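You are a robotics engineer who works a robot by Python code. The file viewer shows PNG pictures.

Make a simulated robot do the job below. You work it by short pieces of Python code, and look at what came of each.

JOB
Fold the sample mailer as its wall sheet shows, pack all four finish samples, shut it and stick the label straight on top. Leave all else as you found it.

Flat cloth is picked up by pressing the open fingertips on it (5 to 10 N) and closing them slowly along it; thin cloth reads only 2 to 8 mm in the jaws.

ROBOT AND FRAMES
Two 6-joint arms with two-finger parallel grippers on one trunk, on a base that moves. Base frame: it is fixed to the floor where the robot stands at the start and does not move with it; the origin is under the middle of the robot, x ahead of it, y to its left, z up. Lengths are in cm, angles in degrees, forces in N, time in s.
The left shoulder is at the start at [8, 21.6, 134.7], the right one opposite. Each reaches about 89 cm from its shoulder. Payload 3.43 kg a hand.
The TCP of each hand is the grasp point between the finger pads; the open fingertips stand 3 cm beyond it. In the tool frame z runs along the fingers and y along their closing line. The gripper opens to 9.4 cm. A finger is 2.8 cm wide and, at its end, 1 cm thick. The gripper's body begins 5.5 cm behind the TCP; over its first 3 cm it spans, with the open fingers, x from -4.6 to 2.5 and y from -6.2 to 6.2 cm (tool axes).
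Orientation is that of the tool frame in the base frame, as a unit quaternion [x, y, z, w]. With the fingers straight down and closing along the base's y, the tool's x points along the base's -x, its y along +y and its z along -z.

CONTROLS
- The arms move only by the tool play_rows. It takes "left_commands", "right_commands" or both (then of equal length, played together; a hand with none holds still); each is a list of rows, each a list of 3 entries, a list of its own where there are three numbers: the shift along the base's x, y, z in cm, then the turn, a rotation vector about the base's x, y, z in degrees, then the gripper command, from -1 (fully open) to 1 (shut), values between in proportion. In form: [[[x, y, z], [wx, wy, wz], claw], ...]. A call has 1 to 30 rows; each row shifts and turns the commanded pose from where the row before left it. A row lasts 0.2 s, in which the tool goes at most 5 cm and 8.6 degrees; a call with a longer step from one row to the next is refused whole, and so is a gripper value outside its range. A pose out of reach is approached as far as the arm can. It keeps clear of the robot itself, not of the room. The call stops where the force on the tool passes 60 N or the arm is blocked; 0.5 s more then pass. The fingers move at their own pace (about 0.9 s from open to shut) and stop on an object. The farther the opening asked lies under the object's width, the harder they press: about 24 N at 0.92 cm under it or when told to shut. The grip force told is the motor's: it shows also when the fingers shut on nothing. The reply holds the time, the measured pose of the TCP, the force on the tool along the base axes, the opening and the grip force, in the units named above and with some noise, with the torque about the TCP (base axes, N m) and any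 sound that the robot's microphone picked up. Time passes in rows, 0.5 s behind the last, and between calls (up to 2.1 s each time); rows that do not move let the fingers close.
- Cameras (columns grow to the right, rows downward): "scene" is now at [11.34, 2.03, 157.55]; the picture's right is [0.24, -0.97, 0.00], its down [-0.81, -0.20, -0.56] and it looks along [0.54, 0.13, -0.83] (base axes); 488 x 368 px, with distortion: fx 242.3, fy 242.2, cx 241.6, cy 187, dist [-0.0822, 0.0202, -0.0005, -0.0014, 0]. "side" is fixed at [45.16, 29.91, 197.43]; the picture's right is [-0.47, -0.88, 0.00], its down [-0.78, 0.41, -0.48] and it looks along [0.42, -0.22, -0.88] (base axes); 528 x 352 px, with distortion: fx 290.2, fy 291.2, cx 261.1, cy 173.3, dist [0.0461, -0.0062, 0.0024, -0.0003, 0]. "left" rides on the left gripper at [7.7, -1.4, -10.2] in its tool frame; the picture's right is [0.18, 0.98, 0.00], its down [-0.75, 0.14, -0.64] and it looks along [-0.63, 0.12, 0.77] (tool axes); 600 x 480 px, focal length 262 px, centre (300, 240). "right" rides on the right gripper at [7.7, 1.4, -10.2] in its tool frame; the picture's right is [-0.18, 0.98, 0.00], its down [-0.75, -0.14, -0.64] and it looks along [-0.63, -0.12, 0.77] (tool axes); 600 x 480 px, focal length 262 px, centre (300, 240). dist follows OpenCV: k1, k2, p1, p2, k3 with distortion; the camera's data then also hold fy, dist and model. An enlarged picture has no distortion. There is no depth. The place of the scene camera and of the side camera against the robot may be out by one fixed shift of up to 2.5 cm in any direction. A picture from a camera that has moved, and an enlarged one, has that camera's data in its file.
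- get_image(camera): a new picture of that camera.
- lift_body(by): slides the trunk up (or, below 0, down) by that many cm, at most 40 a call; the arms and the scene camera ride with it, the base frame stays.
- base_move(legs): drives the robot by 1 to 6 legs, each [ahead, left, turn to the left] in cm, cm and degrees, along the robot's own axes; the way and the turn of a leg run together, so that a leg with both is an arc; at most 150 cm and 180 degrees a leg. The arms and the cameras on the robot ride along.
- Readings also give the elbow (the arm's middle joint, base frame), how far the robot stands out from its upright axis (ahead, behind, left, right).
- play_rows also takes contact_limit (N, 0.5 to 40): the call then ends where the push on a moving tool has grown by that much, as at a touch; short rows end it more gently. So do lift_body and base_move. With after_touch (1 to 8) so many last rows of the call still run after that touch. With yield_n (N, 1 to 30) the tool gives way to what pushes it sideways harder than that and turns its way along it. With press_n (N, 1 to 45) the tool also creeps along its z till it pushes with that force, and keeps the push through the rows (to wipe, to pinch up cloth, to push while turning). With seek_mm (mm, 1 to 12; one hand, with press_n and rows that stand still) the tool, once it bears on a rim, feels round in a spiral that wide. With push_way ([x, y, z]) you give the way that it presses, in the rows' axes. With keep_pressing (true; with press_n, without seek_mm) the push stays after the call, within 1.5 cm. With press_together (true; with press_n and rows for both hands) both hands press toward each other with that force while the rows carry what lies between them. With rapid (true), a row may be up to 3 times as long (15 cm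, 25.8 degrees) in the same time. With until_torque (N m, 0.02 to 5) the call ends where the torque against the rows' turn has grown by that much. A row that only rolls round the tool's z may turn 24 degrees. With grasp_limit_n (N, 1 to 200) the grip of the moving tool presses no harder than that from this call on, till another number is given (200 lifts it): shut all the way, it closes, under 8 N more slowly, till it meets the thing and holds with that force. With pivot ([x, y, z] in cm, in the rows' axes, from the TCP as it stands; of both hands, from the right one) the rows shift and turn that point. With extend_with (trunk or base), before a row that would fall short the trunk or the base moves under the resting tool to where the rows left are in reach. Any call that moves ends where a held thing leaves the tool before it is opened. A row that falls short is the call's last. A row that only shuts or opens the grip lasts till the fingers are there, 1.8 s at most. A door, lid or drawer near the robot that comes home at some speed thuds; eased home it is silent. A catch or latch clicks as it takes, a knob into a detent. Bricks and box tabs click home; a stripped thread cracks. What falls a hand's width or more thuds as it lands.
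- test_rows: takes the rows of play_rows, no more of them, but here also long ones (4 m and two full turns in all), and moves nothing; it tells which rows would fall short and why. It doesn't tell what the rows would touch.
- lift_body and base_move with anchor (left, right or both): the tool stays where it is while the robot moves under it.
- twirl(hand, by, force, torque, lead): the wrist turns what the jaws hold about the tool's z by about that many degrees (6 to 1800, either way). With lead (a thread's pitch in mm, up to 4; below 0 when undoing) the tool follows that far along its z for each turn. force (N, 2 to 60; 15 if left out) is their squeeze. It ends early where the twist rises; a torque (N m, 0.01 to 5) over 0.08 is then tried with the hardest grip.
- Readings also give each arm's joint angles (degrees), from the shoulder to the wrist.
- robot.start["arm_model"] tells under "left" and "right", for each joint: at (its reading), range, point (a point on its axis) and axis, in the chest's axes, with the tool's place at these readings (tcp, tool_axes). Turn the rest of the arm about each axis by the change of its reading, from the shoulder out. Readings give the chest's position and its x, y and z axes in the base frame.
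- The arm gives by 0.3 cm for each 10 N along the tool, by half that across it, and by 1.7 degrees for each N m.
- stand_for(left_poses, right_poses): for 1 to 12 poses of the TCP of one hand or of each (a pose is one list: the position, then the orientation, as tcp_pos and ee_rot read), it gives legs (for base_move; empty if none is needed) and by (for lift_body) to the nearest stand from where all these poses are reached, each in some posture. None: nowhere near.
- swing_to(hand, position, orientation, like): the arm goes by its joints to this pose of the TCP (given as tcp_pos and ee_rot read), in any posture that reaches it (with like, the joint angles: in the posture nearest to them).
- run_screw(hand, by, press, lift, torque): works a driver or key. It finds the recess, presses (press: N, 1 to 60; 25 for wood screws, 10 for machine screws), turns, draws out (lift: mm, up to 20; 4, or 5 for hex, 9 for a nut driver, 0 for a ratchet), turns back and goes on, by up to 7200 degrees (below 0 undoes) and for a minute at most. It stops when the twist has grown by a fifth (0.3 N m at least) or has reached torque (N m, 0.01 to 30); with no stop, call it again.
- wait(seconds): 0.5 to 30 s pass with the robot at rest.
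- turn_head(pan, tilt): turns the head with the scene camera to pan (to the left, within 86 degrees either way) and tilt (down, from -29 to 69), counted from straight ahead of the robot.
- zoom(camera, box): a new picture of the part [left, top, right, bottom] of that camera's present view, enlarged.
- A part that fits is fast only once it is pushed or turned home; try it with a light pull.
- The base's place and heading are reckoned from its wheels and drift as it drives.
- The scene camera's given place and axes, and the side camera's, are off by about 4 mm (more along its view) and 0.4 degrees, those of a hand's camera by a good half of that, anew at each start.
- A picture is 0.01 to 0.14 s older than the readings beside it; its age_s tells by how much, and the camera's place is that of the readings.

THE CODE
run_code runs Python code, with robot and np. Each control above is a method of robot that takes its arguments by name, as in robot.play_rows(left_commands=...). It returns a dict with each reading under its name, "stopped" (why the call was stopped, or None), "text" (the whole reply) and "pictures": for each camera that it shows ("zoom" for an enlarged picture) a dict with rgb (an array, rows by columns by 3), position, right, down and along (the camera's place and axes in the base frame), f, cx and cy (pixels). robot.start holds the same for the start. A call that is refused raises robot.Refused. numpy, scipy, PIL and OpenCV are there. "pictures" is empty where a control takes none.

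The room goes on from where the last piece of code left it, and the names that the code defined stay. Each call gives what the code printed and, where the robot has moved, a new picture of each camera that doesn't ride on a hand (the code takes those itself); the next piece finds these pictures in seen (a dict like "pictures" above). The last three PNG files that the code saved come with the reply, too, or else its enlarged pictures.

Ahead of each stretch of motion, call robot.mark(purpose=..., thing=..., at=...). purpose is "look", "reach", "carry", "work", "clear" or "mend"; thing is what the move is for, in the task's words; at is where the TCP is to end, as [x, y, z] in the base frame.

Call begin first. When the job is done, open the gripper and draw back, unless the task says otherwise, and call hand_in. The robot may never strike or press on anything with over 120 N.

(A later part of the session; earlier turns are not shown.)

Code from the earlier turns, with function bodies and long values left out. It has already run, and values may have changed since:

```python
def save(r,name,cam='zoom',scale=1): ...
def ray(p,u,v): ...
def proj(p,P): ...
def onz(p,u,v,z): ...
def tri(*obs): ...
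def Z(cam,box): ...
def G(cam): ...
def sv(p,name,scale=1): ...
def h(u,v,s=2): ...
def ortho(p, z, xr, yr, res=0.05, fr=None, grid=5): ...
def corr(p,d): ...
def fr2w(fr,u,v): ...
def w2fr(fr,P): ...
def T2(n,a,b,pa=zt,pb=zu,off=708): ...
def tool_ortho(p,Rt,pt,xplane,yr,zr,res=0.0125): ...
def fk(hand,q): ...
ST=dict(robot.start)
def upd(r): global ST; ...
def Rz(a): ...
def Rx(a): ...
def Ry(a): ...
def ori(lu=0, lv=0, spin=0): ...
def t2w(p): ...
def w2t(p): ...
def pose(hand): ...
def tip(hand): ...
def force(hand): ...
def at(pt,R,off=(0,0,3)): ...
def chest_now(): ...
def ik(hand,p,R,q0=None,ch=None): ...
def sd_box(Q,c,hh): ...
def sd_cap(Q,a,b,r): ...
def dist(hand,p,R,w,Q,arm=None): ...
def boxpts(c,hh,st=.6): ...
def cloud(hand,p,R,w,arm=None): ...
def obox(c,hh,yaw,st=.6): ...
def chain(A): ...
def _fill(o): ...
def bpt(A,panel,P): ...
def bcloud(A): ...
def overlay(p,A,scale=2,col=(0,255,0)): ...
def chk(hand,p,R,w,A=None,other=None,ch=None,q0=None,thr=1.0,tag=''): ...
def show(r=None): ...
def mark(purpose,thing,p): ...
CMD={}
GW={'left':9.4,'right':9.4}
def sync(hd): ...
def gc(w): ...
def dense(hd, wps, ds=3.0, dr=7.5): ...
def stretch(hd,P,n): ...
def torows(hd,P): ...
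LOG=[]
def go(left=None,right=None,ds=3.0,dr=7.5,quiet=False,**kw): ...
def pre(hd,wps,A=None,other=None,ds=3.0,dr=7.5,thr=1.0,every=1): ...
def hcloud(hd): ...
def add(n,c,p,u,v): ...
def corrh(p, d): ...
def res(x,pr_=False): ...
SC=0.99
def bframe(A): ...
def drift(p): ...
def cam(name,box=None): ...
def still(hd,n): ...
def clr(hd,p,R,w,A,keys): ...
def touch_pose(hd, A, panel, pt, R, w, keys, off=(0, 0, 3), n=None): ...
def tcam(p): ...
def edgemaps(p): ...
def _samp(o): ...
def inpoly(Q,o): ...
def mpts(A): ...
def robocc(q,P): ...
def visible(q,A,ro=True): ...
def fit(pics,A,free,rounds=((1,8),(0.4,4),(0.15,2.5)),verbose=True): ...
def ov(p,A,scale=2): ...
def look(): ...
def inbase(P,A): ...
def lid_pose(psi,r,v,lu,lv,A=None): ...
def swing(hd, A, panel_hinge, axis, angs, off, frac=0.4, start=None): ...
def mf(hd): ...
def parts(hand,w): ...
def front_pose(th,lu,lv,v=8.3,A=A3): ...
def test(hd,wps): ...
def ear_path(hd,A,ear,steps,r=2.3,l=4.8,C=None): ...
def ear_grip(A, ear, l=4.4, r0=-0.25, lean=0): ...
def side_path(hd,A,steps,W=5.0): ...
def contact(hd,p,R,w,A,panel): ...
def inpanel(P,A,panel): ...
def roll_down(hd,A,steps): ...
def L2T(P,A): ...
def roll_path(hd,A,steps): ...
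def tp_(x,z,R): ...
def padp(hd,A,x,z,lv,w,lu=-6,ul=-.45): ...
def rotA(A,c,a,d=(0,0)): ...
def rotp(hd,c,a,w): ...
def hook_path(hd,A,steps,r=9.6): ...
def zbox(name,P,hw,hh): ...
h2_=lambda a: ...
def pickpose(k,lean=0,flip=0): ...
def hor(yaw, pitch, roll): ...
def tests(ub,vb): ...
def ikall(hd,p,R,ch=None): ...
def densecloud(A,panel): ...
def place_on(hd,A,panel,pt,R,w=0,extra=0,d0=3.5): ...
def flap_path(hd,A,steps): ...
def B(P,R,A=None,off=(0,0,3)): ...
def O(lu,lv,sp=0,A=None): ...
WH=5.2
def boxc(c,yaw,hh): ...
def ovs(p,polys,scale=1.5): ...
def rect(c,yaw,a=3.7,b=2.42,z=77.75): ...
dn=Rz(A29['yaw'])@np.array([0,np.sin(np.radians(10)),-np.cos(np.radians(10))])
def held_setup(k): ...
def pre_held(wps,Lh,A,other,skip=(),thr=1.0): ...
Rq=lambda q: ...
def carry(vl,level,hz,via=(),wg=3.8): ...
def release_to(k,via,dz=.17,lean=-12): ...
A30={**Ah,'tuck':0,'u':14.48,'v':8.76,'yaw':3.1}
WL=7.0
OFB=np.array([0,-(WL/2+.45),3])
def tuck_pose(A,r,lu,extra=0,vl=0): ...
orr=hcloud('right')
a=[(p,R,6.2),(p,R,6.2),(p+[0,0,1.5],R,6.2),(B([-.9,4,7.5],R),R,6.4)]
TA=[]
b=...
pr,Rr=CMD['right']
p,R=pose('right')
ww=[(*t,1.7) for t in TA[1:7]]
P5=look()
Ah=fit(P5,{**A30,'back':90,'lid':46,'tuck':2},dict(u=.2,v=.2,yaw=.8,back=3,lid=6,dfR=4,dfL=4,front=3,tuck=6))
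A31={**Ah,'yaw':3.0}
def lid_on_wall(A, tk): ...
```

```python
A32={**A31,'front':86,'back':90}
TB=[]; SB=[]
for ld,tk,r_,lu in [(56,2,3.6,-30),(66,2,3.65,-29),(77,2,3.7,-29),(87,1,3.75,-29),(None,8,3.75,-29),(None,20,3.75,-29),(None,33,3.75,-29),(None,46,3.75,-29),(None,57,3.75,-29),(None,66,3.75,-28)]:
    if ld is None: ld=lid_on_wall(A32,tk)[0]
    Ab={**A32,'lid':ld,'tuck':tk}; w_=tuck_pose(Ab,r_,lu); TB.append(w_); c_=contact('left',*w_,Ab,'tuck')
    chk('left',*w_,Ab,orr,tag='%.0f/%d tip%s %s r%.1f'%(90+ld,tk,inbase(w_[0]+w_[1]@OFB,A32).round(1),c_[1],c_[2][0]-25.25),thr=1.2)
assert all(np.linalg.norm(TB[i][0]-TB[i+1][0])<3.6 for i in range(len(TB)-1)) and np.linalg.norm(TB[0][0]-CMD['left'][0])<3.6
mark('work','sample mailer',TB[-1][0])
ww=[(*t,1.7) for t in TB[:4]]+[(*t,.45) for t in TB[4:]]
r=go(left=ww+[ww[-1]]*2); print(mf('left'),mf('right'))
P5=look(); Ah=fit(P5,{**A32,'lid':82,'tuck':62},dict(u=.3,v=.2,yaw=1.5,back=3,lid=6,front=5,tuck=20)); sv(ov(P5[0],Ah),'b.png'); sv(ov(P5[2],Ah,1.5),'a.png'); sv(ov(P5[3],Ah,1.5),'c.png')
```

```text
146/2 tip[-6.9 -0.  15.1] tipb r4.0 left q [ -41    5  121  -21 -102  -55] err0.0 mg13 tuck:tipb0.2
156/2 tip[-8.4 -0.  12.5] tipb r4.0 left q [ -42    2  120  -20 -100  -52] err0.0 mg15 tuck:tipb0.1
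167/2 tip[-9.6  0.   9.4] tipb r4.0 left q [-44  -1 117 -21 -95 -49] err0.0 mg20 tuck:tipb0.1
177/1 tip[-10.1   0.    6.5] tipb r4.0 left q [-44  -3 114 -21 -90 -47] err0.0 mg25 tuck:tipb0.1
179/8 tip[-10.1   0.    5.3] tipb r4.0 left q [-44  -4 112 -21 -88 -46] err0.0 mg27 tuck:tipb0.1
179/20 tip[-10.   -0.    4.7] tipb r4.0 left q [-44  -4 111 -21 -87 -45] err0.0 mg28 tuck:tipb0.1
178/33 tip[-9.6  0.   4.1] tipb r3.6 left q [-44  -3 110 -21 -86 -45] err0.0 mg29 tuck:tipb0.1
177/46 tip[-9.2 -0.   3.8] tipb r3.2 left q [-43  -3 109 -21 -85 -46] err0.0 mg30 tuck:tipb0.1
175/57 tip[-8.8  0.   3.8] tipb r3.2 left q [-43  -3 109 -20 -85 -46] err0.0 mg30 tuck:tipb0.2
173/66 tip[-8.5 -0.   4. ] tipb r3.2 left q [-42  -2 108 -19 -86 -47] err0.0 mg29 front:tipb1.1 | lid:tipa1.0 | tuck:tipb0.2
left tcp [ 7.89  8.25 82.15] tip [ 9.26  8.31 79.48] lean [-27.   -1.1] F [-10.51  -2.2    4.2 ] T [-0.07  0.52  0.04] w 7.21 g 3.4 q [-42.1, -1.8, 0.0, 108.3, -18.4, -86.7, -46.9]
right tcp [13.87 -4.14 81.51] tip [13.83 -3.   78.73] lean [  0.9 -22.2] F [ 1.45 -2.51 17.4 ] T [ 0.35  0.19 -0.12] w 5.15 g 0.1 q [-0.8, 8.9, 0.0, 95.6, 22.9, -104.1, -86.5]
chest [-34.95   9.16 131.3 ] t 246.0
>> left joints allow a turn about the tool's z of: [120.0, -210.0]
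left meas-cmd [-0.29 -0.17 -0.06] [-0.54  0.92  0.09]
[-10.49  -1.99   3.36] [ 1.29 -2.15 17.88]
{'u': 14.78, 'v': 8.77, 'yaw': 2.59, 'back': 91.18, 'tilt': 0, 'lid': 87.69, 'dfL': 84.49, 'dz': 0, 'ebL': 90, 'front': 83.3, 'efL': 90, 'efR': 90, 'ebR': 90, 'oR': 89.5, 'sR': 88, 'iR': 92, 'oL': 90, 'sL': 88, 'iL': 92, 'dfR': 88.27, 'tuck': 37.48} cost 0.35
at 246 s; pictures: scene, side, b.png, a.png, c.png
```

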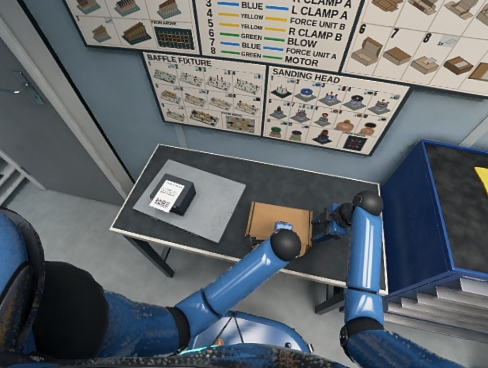

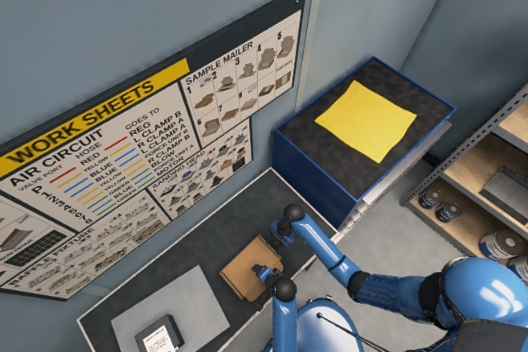

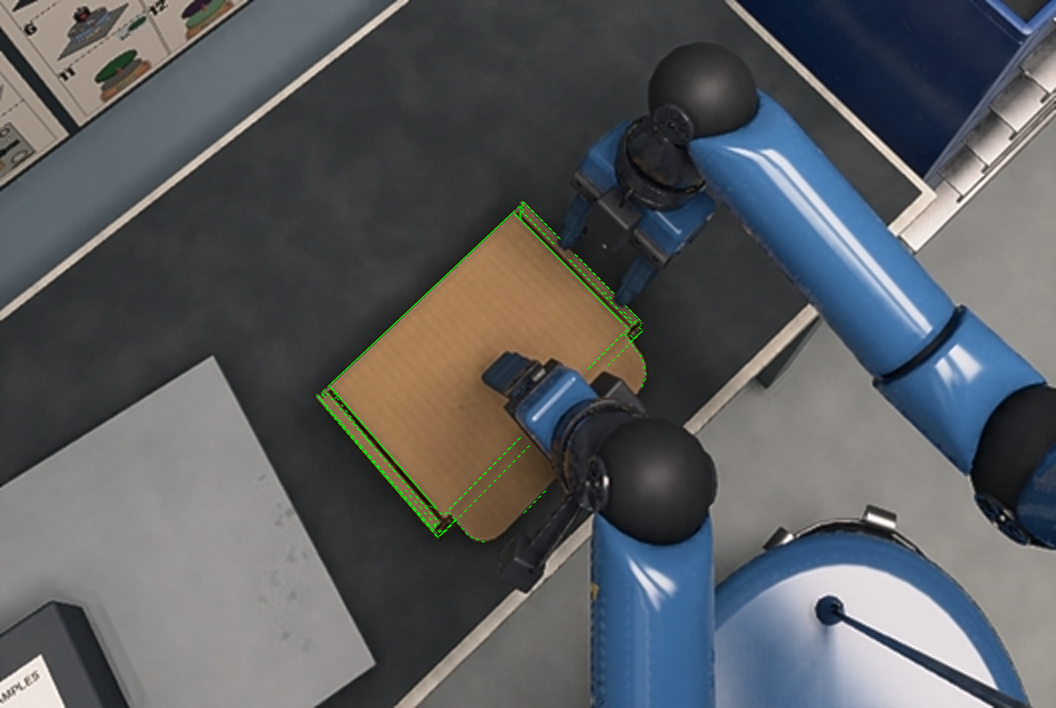

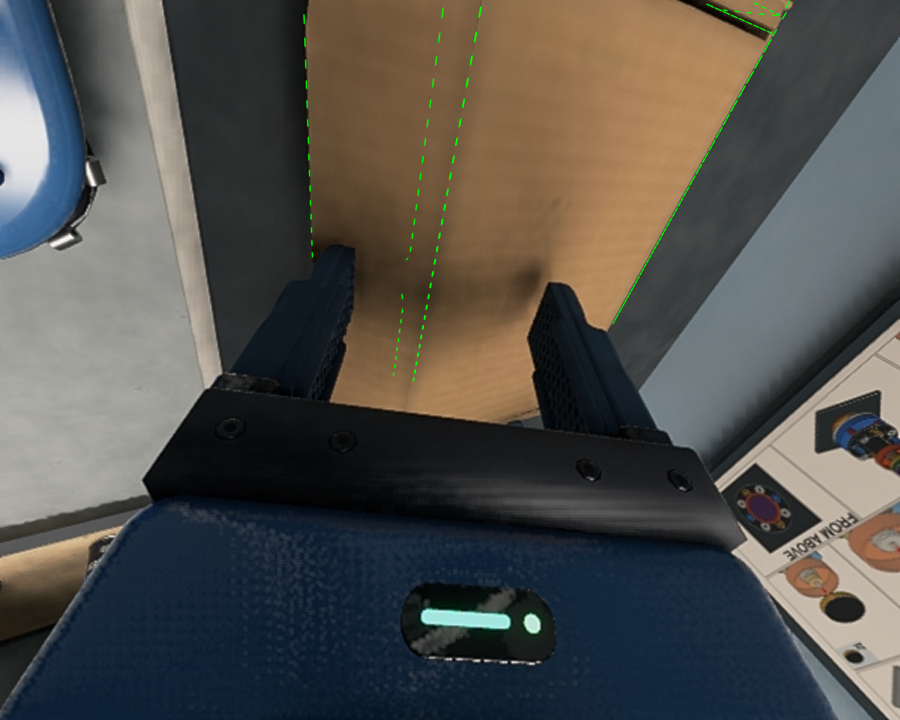

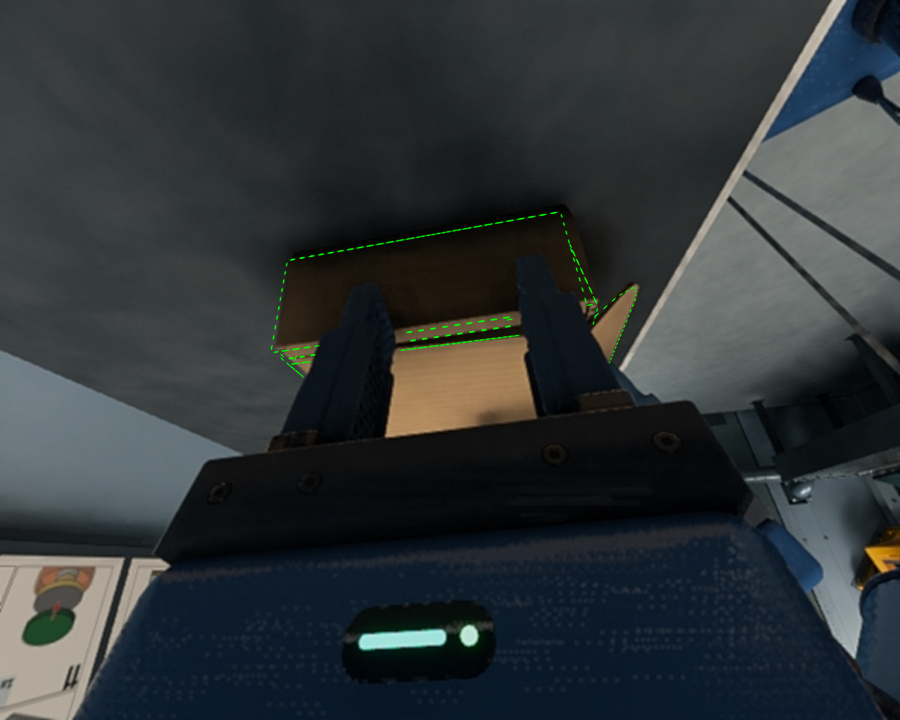

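```python
A33={**Ah,'u':14.72}; PE=np.array([0,-WL/2,3])
p,R=pose('left'); print('meas',inbase(p+R@np.array([0,-ST['left_width']/2,3]),A33),'cmd',inbase(CMD['left'][0]+CMD['left'][1]@PE,A33),'crease',inbase(bpt(A33,'lid',[25.25,0,0]),A33))
def pe(u,z,lu,A,w=WL):
    R=O(lu,0,-90,A); return (at(L2T([u,0,z],A),R,(0,-w/2,3)),R,w)
ww=[(*pe(-8.3,3.3,-30,A33),.35),(*pe(-7.8,3.2,-32,A33),.3),(*pe(-7.35,3.3,-33,A33),.3)]
for w_,(ld,tk) in zip(ww,((87,51),(86,62),(84,72))): chk('left',*w_[:3],{**A33,'lid':ld,'tuck':tk,'front':87},orr,thr=1.2)
mark('work','sample mailer',ww[-1][0])
r=go(left=ww+[ww[-1]]*2); print(mf('left'),mf('right'))
P5=look(); Ah=fit(P5,{**A33,'lid':84,'tuck':68},dict(u=.3,v=.2,yaw=1.5,back=3,lid=6,front=5,tuck=20)); sv(ov(P5[0],Ah),'b.png'); sv(ov(P5[2],Ah,1.5),'a.png'); sv(ov(cam('right',[320,150,480,280]),Ah,1.5),'c.png')
p,R=pose('left'); print('meas',inpanel(p+R@np.array([0,-ST['left_width']/2,3]),Ah,'tuck')-[25.25,0,0])
```

```text
meas [-8.78 -0.26  4.09] cmd [-8.31 -0.06  4.17] crease [-6.46  0.    5.66]
 left q [-43  -3 107 -21 -83 -46] err0.0 mg32 lid:tipa1.1 | tuck:tipb-0.2
 left q [-43  -3 107 -22 -81 -45] err0.0 mg34 front:tipb0.9 | lid:tipa1.1 | tuck:tipb-0.2
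 left q [-43  -3 106 -23 -80 -45] err0.0 mg35 front:tipb0.5 | lid:tipa1.1 | tuck:tipb-0.2
left tcp [ 8.13  8.13 81.79] tip [ 9.69  8.19 79.22] lean [-31.2  -1.4] F [-15.64  -0.46   8.8 ] T [-0.15  0.79 -0.01] w 7.21 g 4.8 q [-43.2, -3.1, 0.0, 107.5, -21.8, -82.1, -45.3]
right tcp [13.87 -4.14 81.51] tip [13.84 -3.   78.73] lean [  0.7 -22.2] F [ 3.95 -2.8  16.1 ] T [ 0.31  0.22 -0.19] w 5.15 g 0.0 q [-0.8, 9.0, 0.0, 95.5, 22.9, -103.9, -86.3]
chest [-34.93   9.08 131.27] t 247.9
>> left joints allow a turn about the tool's z of: [120.0, -210.0]
left meas-cmd [-0.62 -0.37  0.31] [-0.29  1.77  0.03]
[-15.46  -1.19   9.22] [ 3.24 -2.16 17.1 ]
{'u': 14.76, 'v': 8.77, 'yaw': 2.19, 'back': 91.81, 'tilt': 0, 'lid': 87.61, 'dfL': 84.49, 'dz': 0, 'ebL': 90, 'front': 90.55, 'efL': 90, 'efR': 90, 'ebR': 90, 'oR': 89.5, 'sR': 88, 'iR': 92, 'oL': 90, 'sL': 88, 'iL': 92, 'dfR': 88.27, 'tuck': 54.48} cost 0.34
meas [ 2.58 -0.42 -0.27]
at 248 s; pictures: scene, side, b.png, a.png, c.png
```

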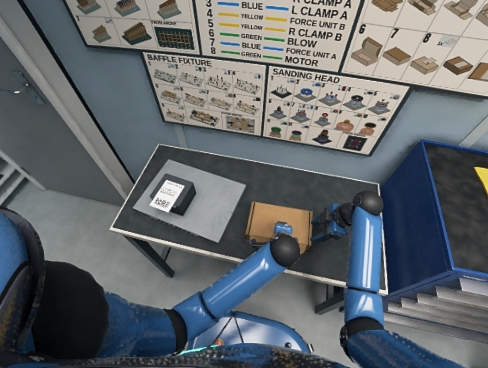

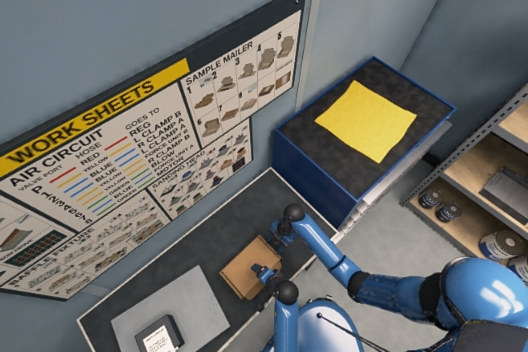

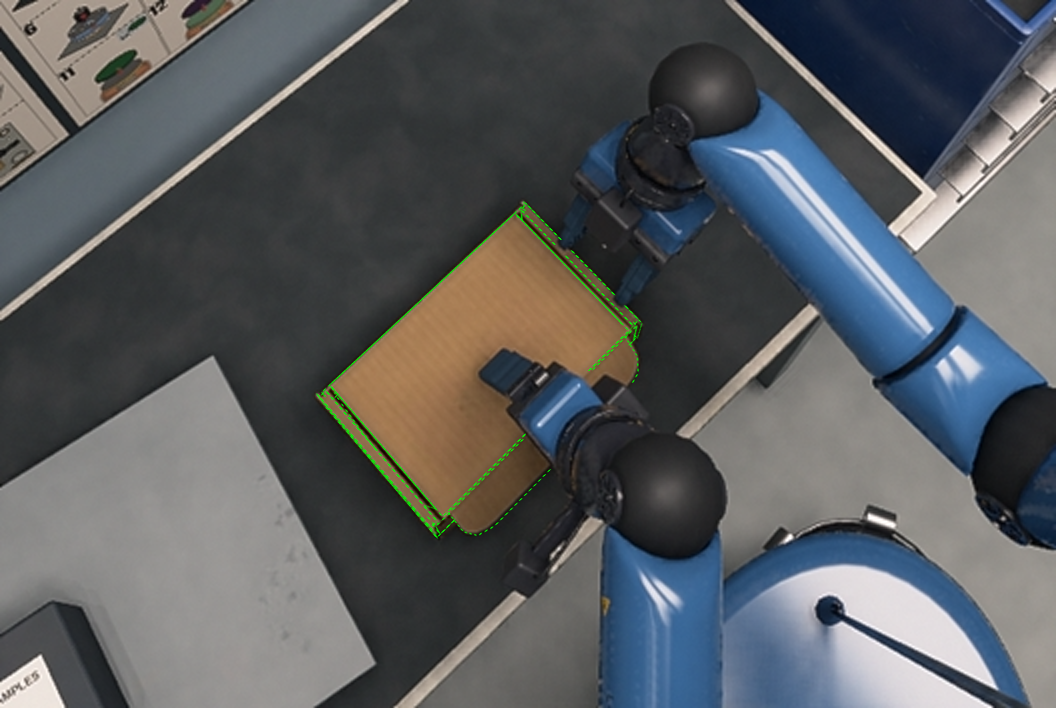

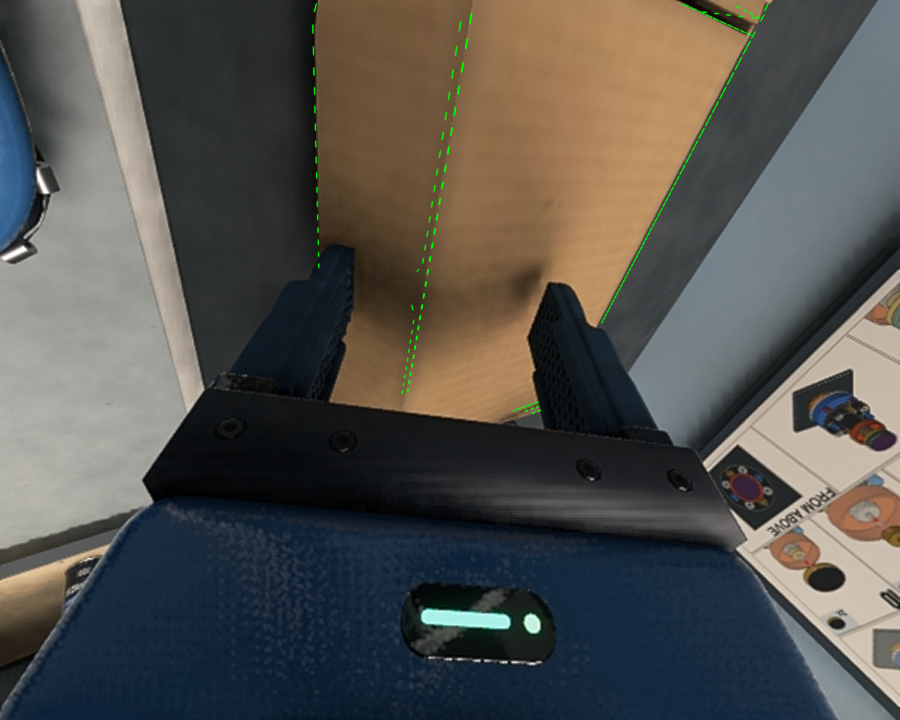

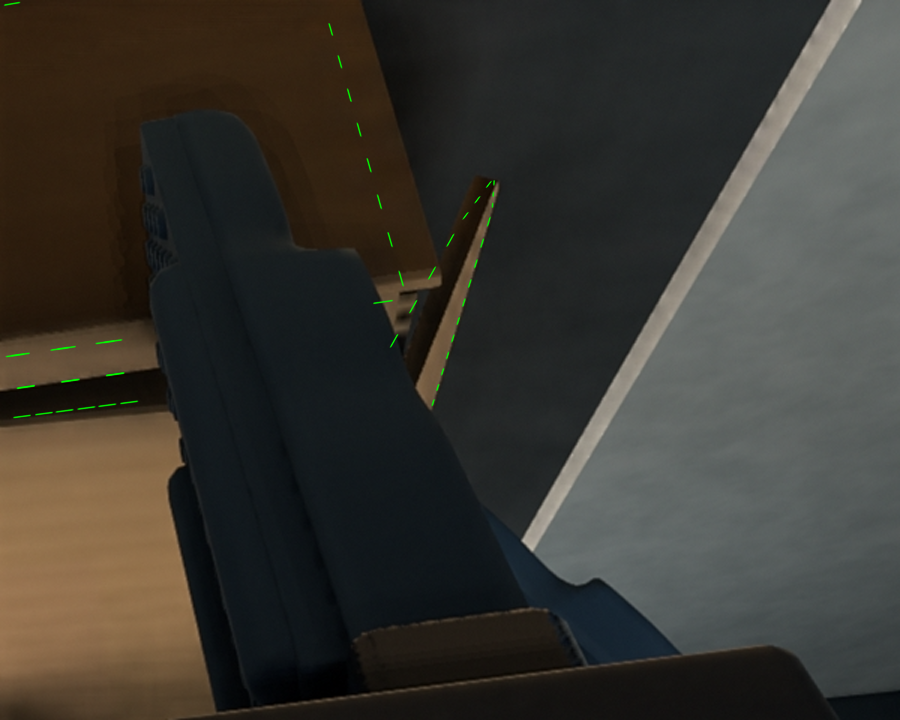

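```python
zr=cam('right',[170,110,420,280]); zs_=zbox('side',L2T([0,0,3],Ah),36,24)
A34=fit([zr,zs_,P5[1],P5[2]],{**Ah,'u':14.5,'back':89,'lid':90,'front':87},dict(u=.3,v=.2,yaw=1,back=3,lid=3,front=4,tuck=6)); sv(ov(zr,A34,1.5),'a.png'); sv(ov(zs_,A34),'b.png')
from scipy.optimize import brentq
def straddle(A,th,tk,back,o=None,r=None,w=WL,gap=0):
    # front pad on the tuck (edge contact with overlap o, or pad edge on the face at r); rear tip on the lid
    Ab={**A,'back':back,'lid':th-back,'tuck':tk}; L=lambda pn,x:inbase(bpt(Ab,pn,x),A)[[0,2]]*SC
    def tipf(lam):
        if o is not None: return L('tuck',[30,0,-.1])+o*np.array([np.sin(lam),-np.cos(lam)])
        return L('tuck',[25.25+r,0,-.1])
    a,b=L('lid',[13,0,-.1-gap]),L('lid',[25,0,-.1-gap]); n=np.array([b[1]-a[1],a[0]-b[0]]); n/=np.linalg.norm(n)
    def f(lam):
        e=np.array([np.cos(lam),np.sin(lam)]); return min((tipf(lam)+e*k-a)@n for k in (w,w+.7))
    lam=brentq(f,-.3,1.1); t=tipf(lam)/SC
    return pe(t[0],t[1],-np.degrees(lam),A,w),Ab,t,np.degrees(lam)
for th,tk,bk,o_,r_ in [(179,43,88,.9,None),(175,44,86,1.0,None),(168,52,84.5,1.0,None),(160,65,84,1.0,None),(153,80,84,1.0,None),(149,93,84,.9,None),(148,104,84,.8,None),(152,105,84,None,4.3),(156,105,84,None,3.4),(160,104,84,None,3.25),(163.5,102,84,None,3.15)]:
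    w_,Ab,t,lam=straddle(A34,th,tk,bk,o_,r_); chk('left',*w_,Ab,orr,tag='%d/%d tip%s lam%.0f edge%s'%(th,tk,t.round(2),lam,inbase(bpt(Ab,'tuck',[30,0,0]),A34)[[0,2]].round(2)),thr=1.0)
```

```text
{'u': 14.6, 'v': 8.78, 'yaw': 2.21, 'back': 90.78, 'tilt': 0, 'lid': 88.32, 'dfL': 84.49, 'dz': 0, 'ebL': 90, 'front': 94.26, 'efL': 90, 'efR': 90, 'ebR': 90, 'oR': 89.5, 'sR': 88, 'iR': 92, 'oL': 90, 'sL': 88, 'iL': 92, 'dfR': 88.27, 'tuck': 55.76} cost 0.37
179/43 tip[-9.25  1.76] lam34 edge[-9.69  2.45] left q [-45  -6 107 -25 -78 -42] err0.0 mg37 lid:tipa0.1 | tuck:tipb0.0
175/44 tip[-9.16  2.75] lam31 edge[-9.61  3.54] left q [-44  -5 108 -22 -81 -45] err0.0 mg34 lid:tipa0.2 | tuck:tipb0.0
168/52 tip[-8.77  4.23] lam28 edge[-9.18  5.05] left q [-42  -3 109 -19 -86 -48] err0.0 mg29 lid:tipa0.1 | tuck:tipb0.0
160/65 tip[-7.99  5.65] lam26 edge[-8.35  6.49] left q [-40   0 109 -17 -90 -50] err0.0 mg25 lid:tipa0.1 | tuck:tipb0.0
153/80 tip[-6.9   6.65] lam23 edge[-7.22  7.52] left q [-38   3 108 -14 -93 -53] err0.0 mg22 lid:tipa0.1 | tuck:tipb0.0
149/93 tip[-5.93  7.11] lam19 edge[-6.14  7.92] left q [-36   6 106 -12 -97 -55] err0.0 mg18 lid:tipa0.2 | tuck:tipb0.1
148/104 tip[-5.13  7.05] lam16 edge[-5.26  7.79] left q [-34   8 103  -9 -98 -56] err0.0 mg17 lid:tipa0.1 | tuck:tipb0.1
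152/105 tip[-5.32  7.35] lam9 edge[-5.32  6.89] left q [ -32   12   99   -5 -104  -58] err0.0 mg11 lid:tipa0.1 | tuck:tipb0.1
156/105 tip[-5.28  7.36] lam5 edge[-5.4   6.01] left q [ -30   14   96   -3 -106  -58] err0.0 mg9 lid:tipa0.1,finb0.9 | tuck:tipb0.1,finb0.7
160/104 tip[-5.43  6.63] lam8 edge[-5.49  5.13] left q [ -31   12   97   -4 -104  -58] err0.0 mg11 lid:tipa0.2,tipb0.9,finb0.9 | tuck:tipb0.1,finb0.8
163/102 tip[-5.59  5.96] lam10 edge[-5.62  4.36] left q [ -32   11   99   -6 -101  -57] err0.0 mg14 front:tipb0.5 | lid:tipa0.2,tipb0.9,finb0.9 | tuck:tipb0.1,finb0.8
at 248 s; pictures: a.png, b.png
```

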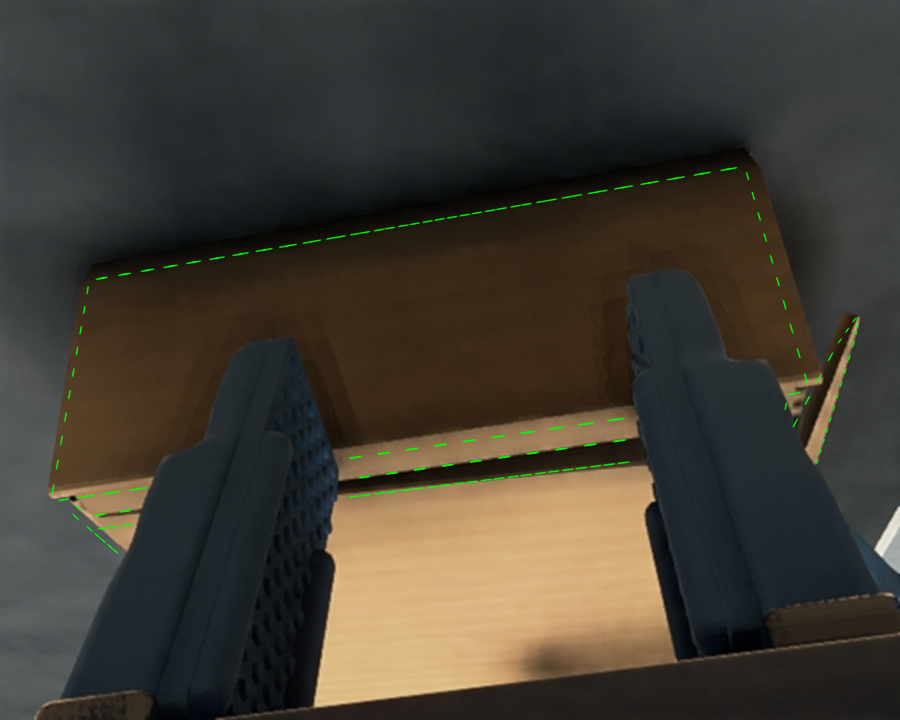

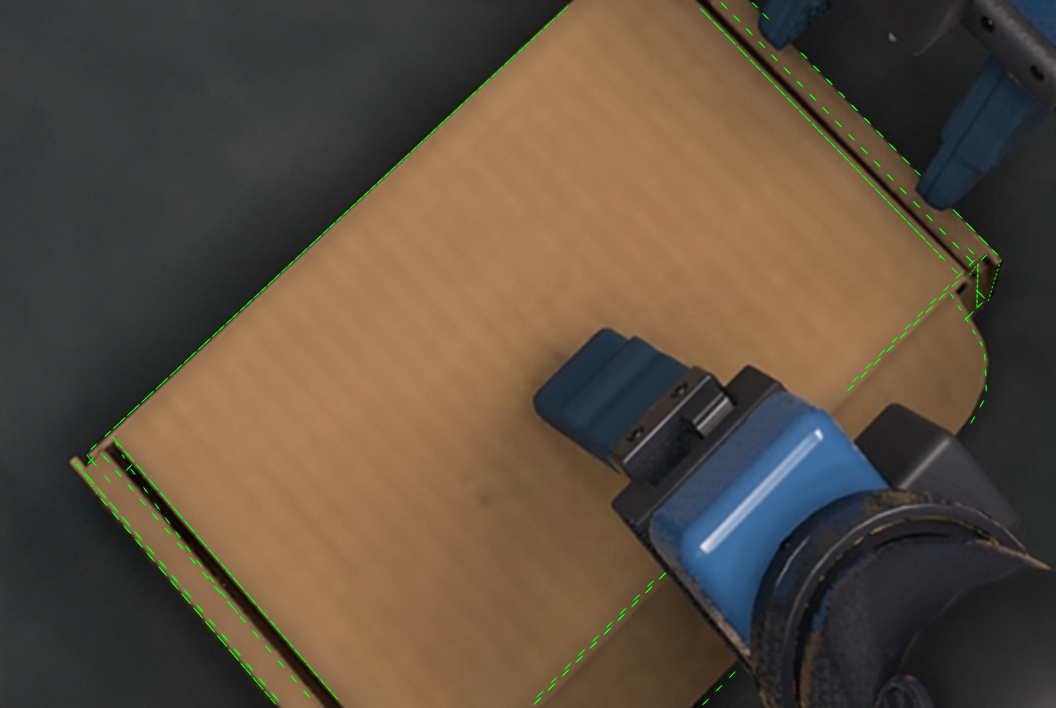

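```python
print(A34)
print(CMD, GW)
P=look()
print([p['rgb'].shape for p in P])
```

```text
{'u': 14.599833738166938, 'v': 8.778752791055137, 'yaw': 2.2135312032243215, 'back': 90.77514835892418, 'tilt': 0, 'lid': 88.31720456661712, 'dfL': 84.49450497310976, 'dz': 0, 'ebL': 90, 'front': 94.25934985133898, 'efL': 90, 'efR': 90, 'ebR': 90, 'oR': 89.5, 'sR': 88, 'iR': 92, 'oL': 90, 'sL': 88, 'iL': 92, 'dfR': 88.27387234824137, 'tuck': 55.76282294963806}
{'left': (array([ 8.75,  8.5 , 81.48]), array([[-0.05,  0.84,  0.54],
       [ 1.  ,  0.04,  0.02],
       [-0.  ,  0.54, -0.84]])), 'right': (array([13.73, -4.01, 80.49]), array([[ 0.05, -1.  , -0.02],
       [-0.93, -0.06,  0.37],
       [-0.37,  0.  , -0.93]]))} {'left': 7.0, 'right': 5.2}
[(354, 528, 3), (372, 488, 3), (480, 600, 3), (480, 600, 3)]
at 248 s; pictures: 557_zoom.png, 558_zoom.png
```

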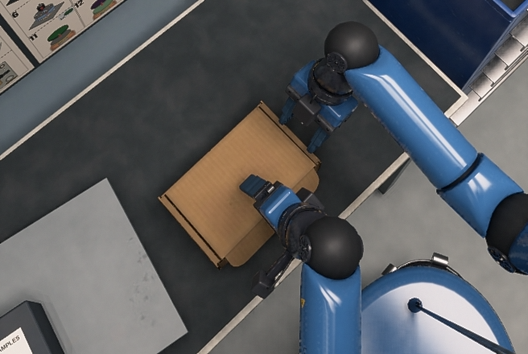

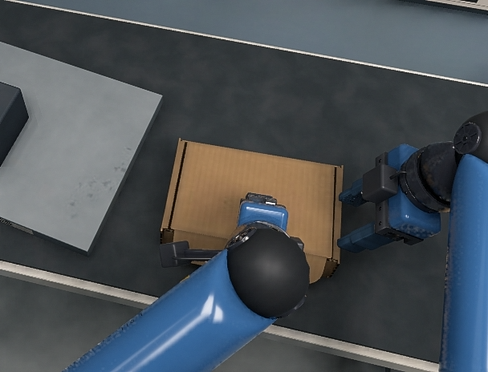

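```python
sv(ov(P[2],A34,1) if False else P[2]['rgb'],'l.png',1.5)
sv(P[3]['rgb'],'r.png',1.5)
def loc(hd,A=None,off=None,meas=True):
    A=A34 if A is None else A
    p,R=pose(hd) if meas else CMD[hd]
    out=[]
    for o in ([(0,-GW[hd]/2,3),(0,GW[hd]/2,3),(0,GW[hd]/2+1,3)] if off is None else [off]):
        out.append(inbase(p+R@np.array(o,float),A))
    return np.array(out)
print(loc('left'),loc('left',meas=False),force('left'),force('right'),SC)
for args in [(179,43,88,.9),(175,44,86,1),(168,52,84.5,1),(160,65,84,1),(153,80,84,1),(149,93,84,.9),(148,104,84,.8)]:
    wp,Ab,t,lam=straddle(A34,*args[:3],o=args[3]); print(args,wp[0],t,round(lam,1))
for args in [(152,105,84,4.3),(156,105,84,3.4),(160,104,84,3.25),(163.5,102,84,3.15)]:
    wp,Ab,t,lam=straddle(A34,*args[:3],r=args[3]); print(args,wp[0],t,round(lam,1))
print(LOG[-1])
```

```text
[[-8.01 -0.43  3.66]
 [-1.96 -0.38  7.32]
 [-1.1  -0.37  7.85]] [[-7.23 -0.06  3.3 ]
 [-1.3  -0.03  7.15]
 [-0.45 -0.02  7.7 ]] [-15.64  -0.46   8.8 ] [ 3.95 -2.8  16.1 ] 0.99
(179, 43, 88, 0.9) [ 6.7   8.47 79.97] [-9.25  1.76] 33.6
(175, 44, 86, 1) [ 7.    8.49 80.88] [-9.16  2.75] 30.9
(168, 52, 84.5, 1) [ 7.59  8.51 82.27] [-8.77  4.23] 28.1
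(160, 65, 84, 1) [ 8.55  8.54 83.61] [-7.99  5.65] 25.8
(153, 80, 84, 1) [ 9.82  8.59 84.5 ] [-6.9   6.65] 22.9
(149, 93, 84, 0.9) [11.05  8.64 84.81] [-5.93  7.11] 19.2
(148, 104, 84, 0.8) [12.04  8.68 84.63] [-5.13  7.05] 16.2
(152, 105, 84, 4.3) [12.31  8.69 84.59] [-5.32  7.35] 9.2
(156, 105, 84, 3.4) [12.61  8.7  84.36] [-5.28  7.36] 4.8
(160, 104, 84, 3.25) [12.29  8.69 83.79] [-5.43  6.63] 7.6
(163.5, 102, 84, 3.15) [11.96  8.68 83.27] [-5.59  5.96] 10.4
clock: 247.9
left_tcp_pos: [61.23, 22.14, 81.79]
left_ee_rot: [0.578, 0.77, 0.214, 0.163]
left_force: [-15.1, -4.1, 8.8]
left_mean force: [-14.75, -4.77, 9.22]
left_wrist_torque: [-0.33, 0.73, -0.01]
left_width: 7.21
left_grip_force: 4.8
left_joint angles: [-43.2, -3.1, 0.0, 107.5, -21.8, -82.1, -45.3]
left_elbow: [23.87, 35.17, 95.03]
right_tcp_pos: [69.68, 11.56, 81.51]
right_ee_rot: [0.785, -0.589, -0.152, -0.118]
right_force: [4.5, -1.8, 16.1]
right_mean force: [3.65, -1.34, 17.1]
right_wrist_torque: [0.25, 0.29, -0.19]
right_width: 5.15
right_grip_force: 0.0
right_joint angles: [-0.8, 9.0, 0.0, 95.5, 22.9, -103.9, -86.3]
right_elbow: [41.37, -4.04, 95.86]
left joints allow a turn about the tool's z of: [120.0, -210.0]
trunk travel left (down, up): [-64.4, 19.6]
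robot x, y, heading: [19.48, 12.94, 13.3]
stands out: [53.5, 37.3, 37.2, 36.4]
chest position: [19.14, 13.0, 131.27]
chest axes: [[0.9724, 0.2335, 0.0034], [-0.2335, 0.9724, 0.0], [-0.0033, -0.0008, 1.0]]
head pan, tilt: [13.7, 56.2]
at 248 s; pictures: l.png, r.png
```

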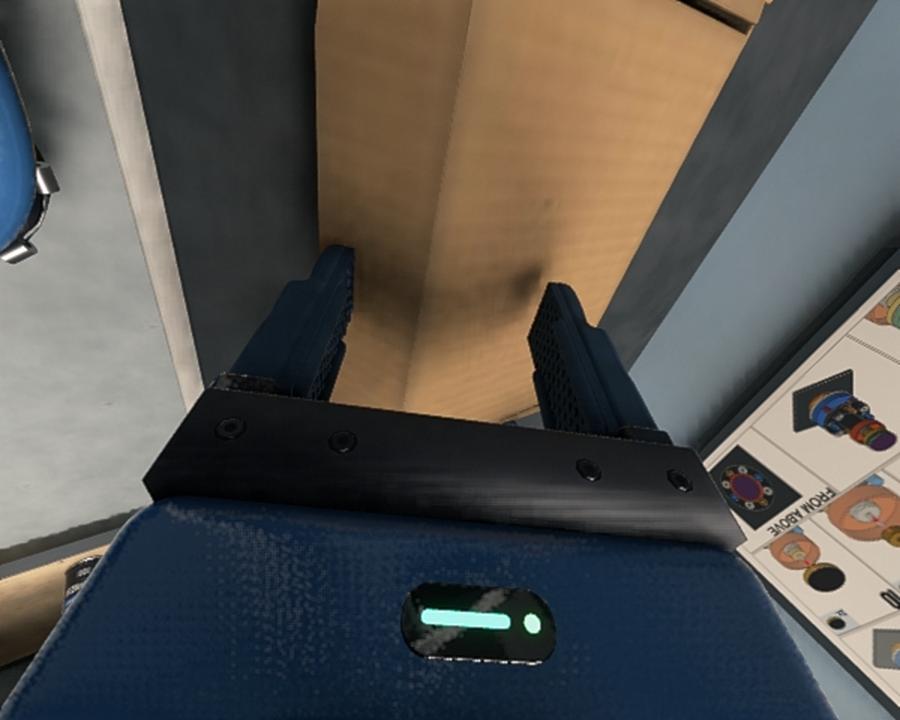

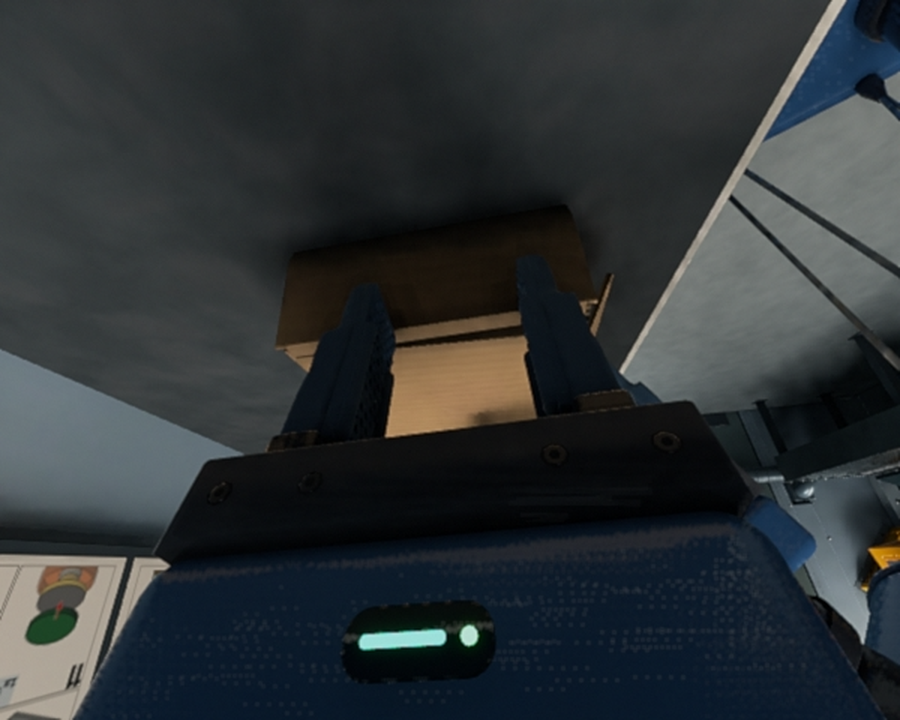

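```python
wps=[pe(-8.7,3.5,-34,A34),pe(-9.85,2.35,-36,A34)]
for w_ in wps: print(w_[0])
pre('left',wps,None,None,ds=1.0)
mark('work','tuck flap of the lid',wps[-1][0])
r=go(left=wps,ds=0.6,dr=3)
print(loc('left'),loc('left',meas=False),force('left'),force('right'))
P=look()
A35=fit(P,A34,{'back':6,'lid':12,'tuck':25})
print({k:round(A35[k],1) for k in ('u','v','yaw','back','lid','tuck','front')})
sv(ov(P[0],A35,2),'a.png'); sv(ov(P[2],A35,1.5),'l.png'); sv(ov(P[3],A35,1.5),'r.png')
```

```text
[ 7.22  8.49 81.7 ]
[ 5.92  8.44 80.6 ]
0 left q [-44  -4 108 -24 -80 -44] err0.0 mg35 
1 left q [-45  -6 109 -24 -80 -44] err0.0 mg35 
2 left q [-46  -7 109 -26 -78 -42] err0.0 mg37 
3 left q [-48  -8 108 -27 -77 -40] err0.0 mg38 
left tcp [ 6.06  8.31 80.39] tip [ 7.81  8.37 77.96] lean [-35.9  -1.6] F [-0.1   0.02  1.4 ] T [ 0.01 -0.04  0.02] w 7.04 g 0.9 q [-47.9, -7.5, 0.0, 108.1, -27.5, -77.4, -38.8]
right tcp [13.89 -4.15 81.5 ] tip [13.85 -3.01 78.72] lean [  0.8 -22.3] F [-0.44 -1.85 17.7 ] T [ 0.3   0.06 -0.14] w 5.15 g 0.1 q [-0.7, 8.8, 0.0, 95.8, 23.0, -104.2, -86.5]
chest [-34.73   9.03 131.21] t 250.1
>> left joints allow a turn about the tool's z of: [130.0, -210.0]
left meas-cmd [ 0.13 -0.14 -0.21] [-0.28  0.09  0.41]
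[[-9.73 -0.17  2.14]
 [-4.   -0.11  6.28]
 [-3.18 -0.1   6.88]] [[-9.85 -0.    2.35]
 [-4.13 -0.    6.51]
 [-3.31  0.    7.1 ]] [-0.1   0.02  1.4 ] [-0.44 -1.85 17.7 ]
{'u': 14.6, 'v': 8.78, 'yaw': 2.21, 'back': 89.7, 'tilt': 0, 'lid': 86.28, 'dfL': 84.49, 'dz': 0, 'ebL': 90, 'front': 94.26, 'efL': 90, 'efR': 90, 'ebR': 90, 'oR': 89.5, 'sR': 88, 'iR': 92, 'oL': 90, 'sL': 88, 'iL': 92, 'dfR': 88.27, 'tuck': 24.03} cost 0.40
{'u': 14.6, 'v': 8.8, 'yaw': 2.2, 'back': 89.7, 'lid': 86.3, 'tuck': 24.0, 'front': 94.3}
at 250 s; pictures: scene, side, a.png, l.png, r.png
```

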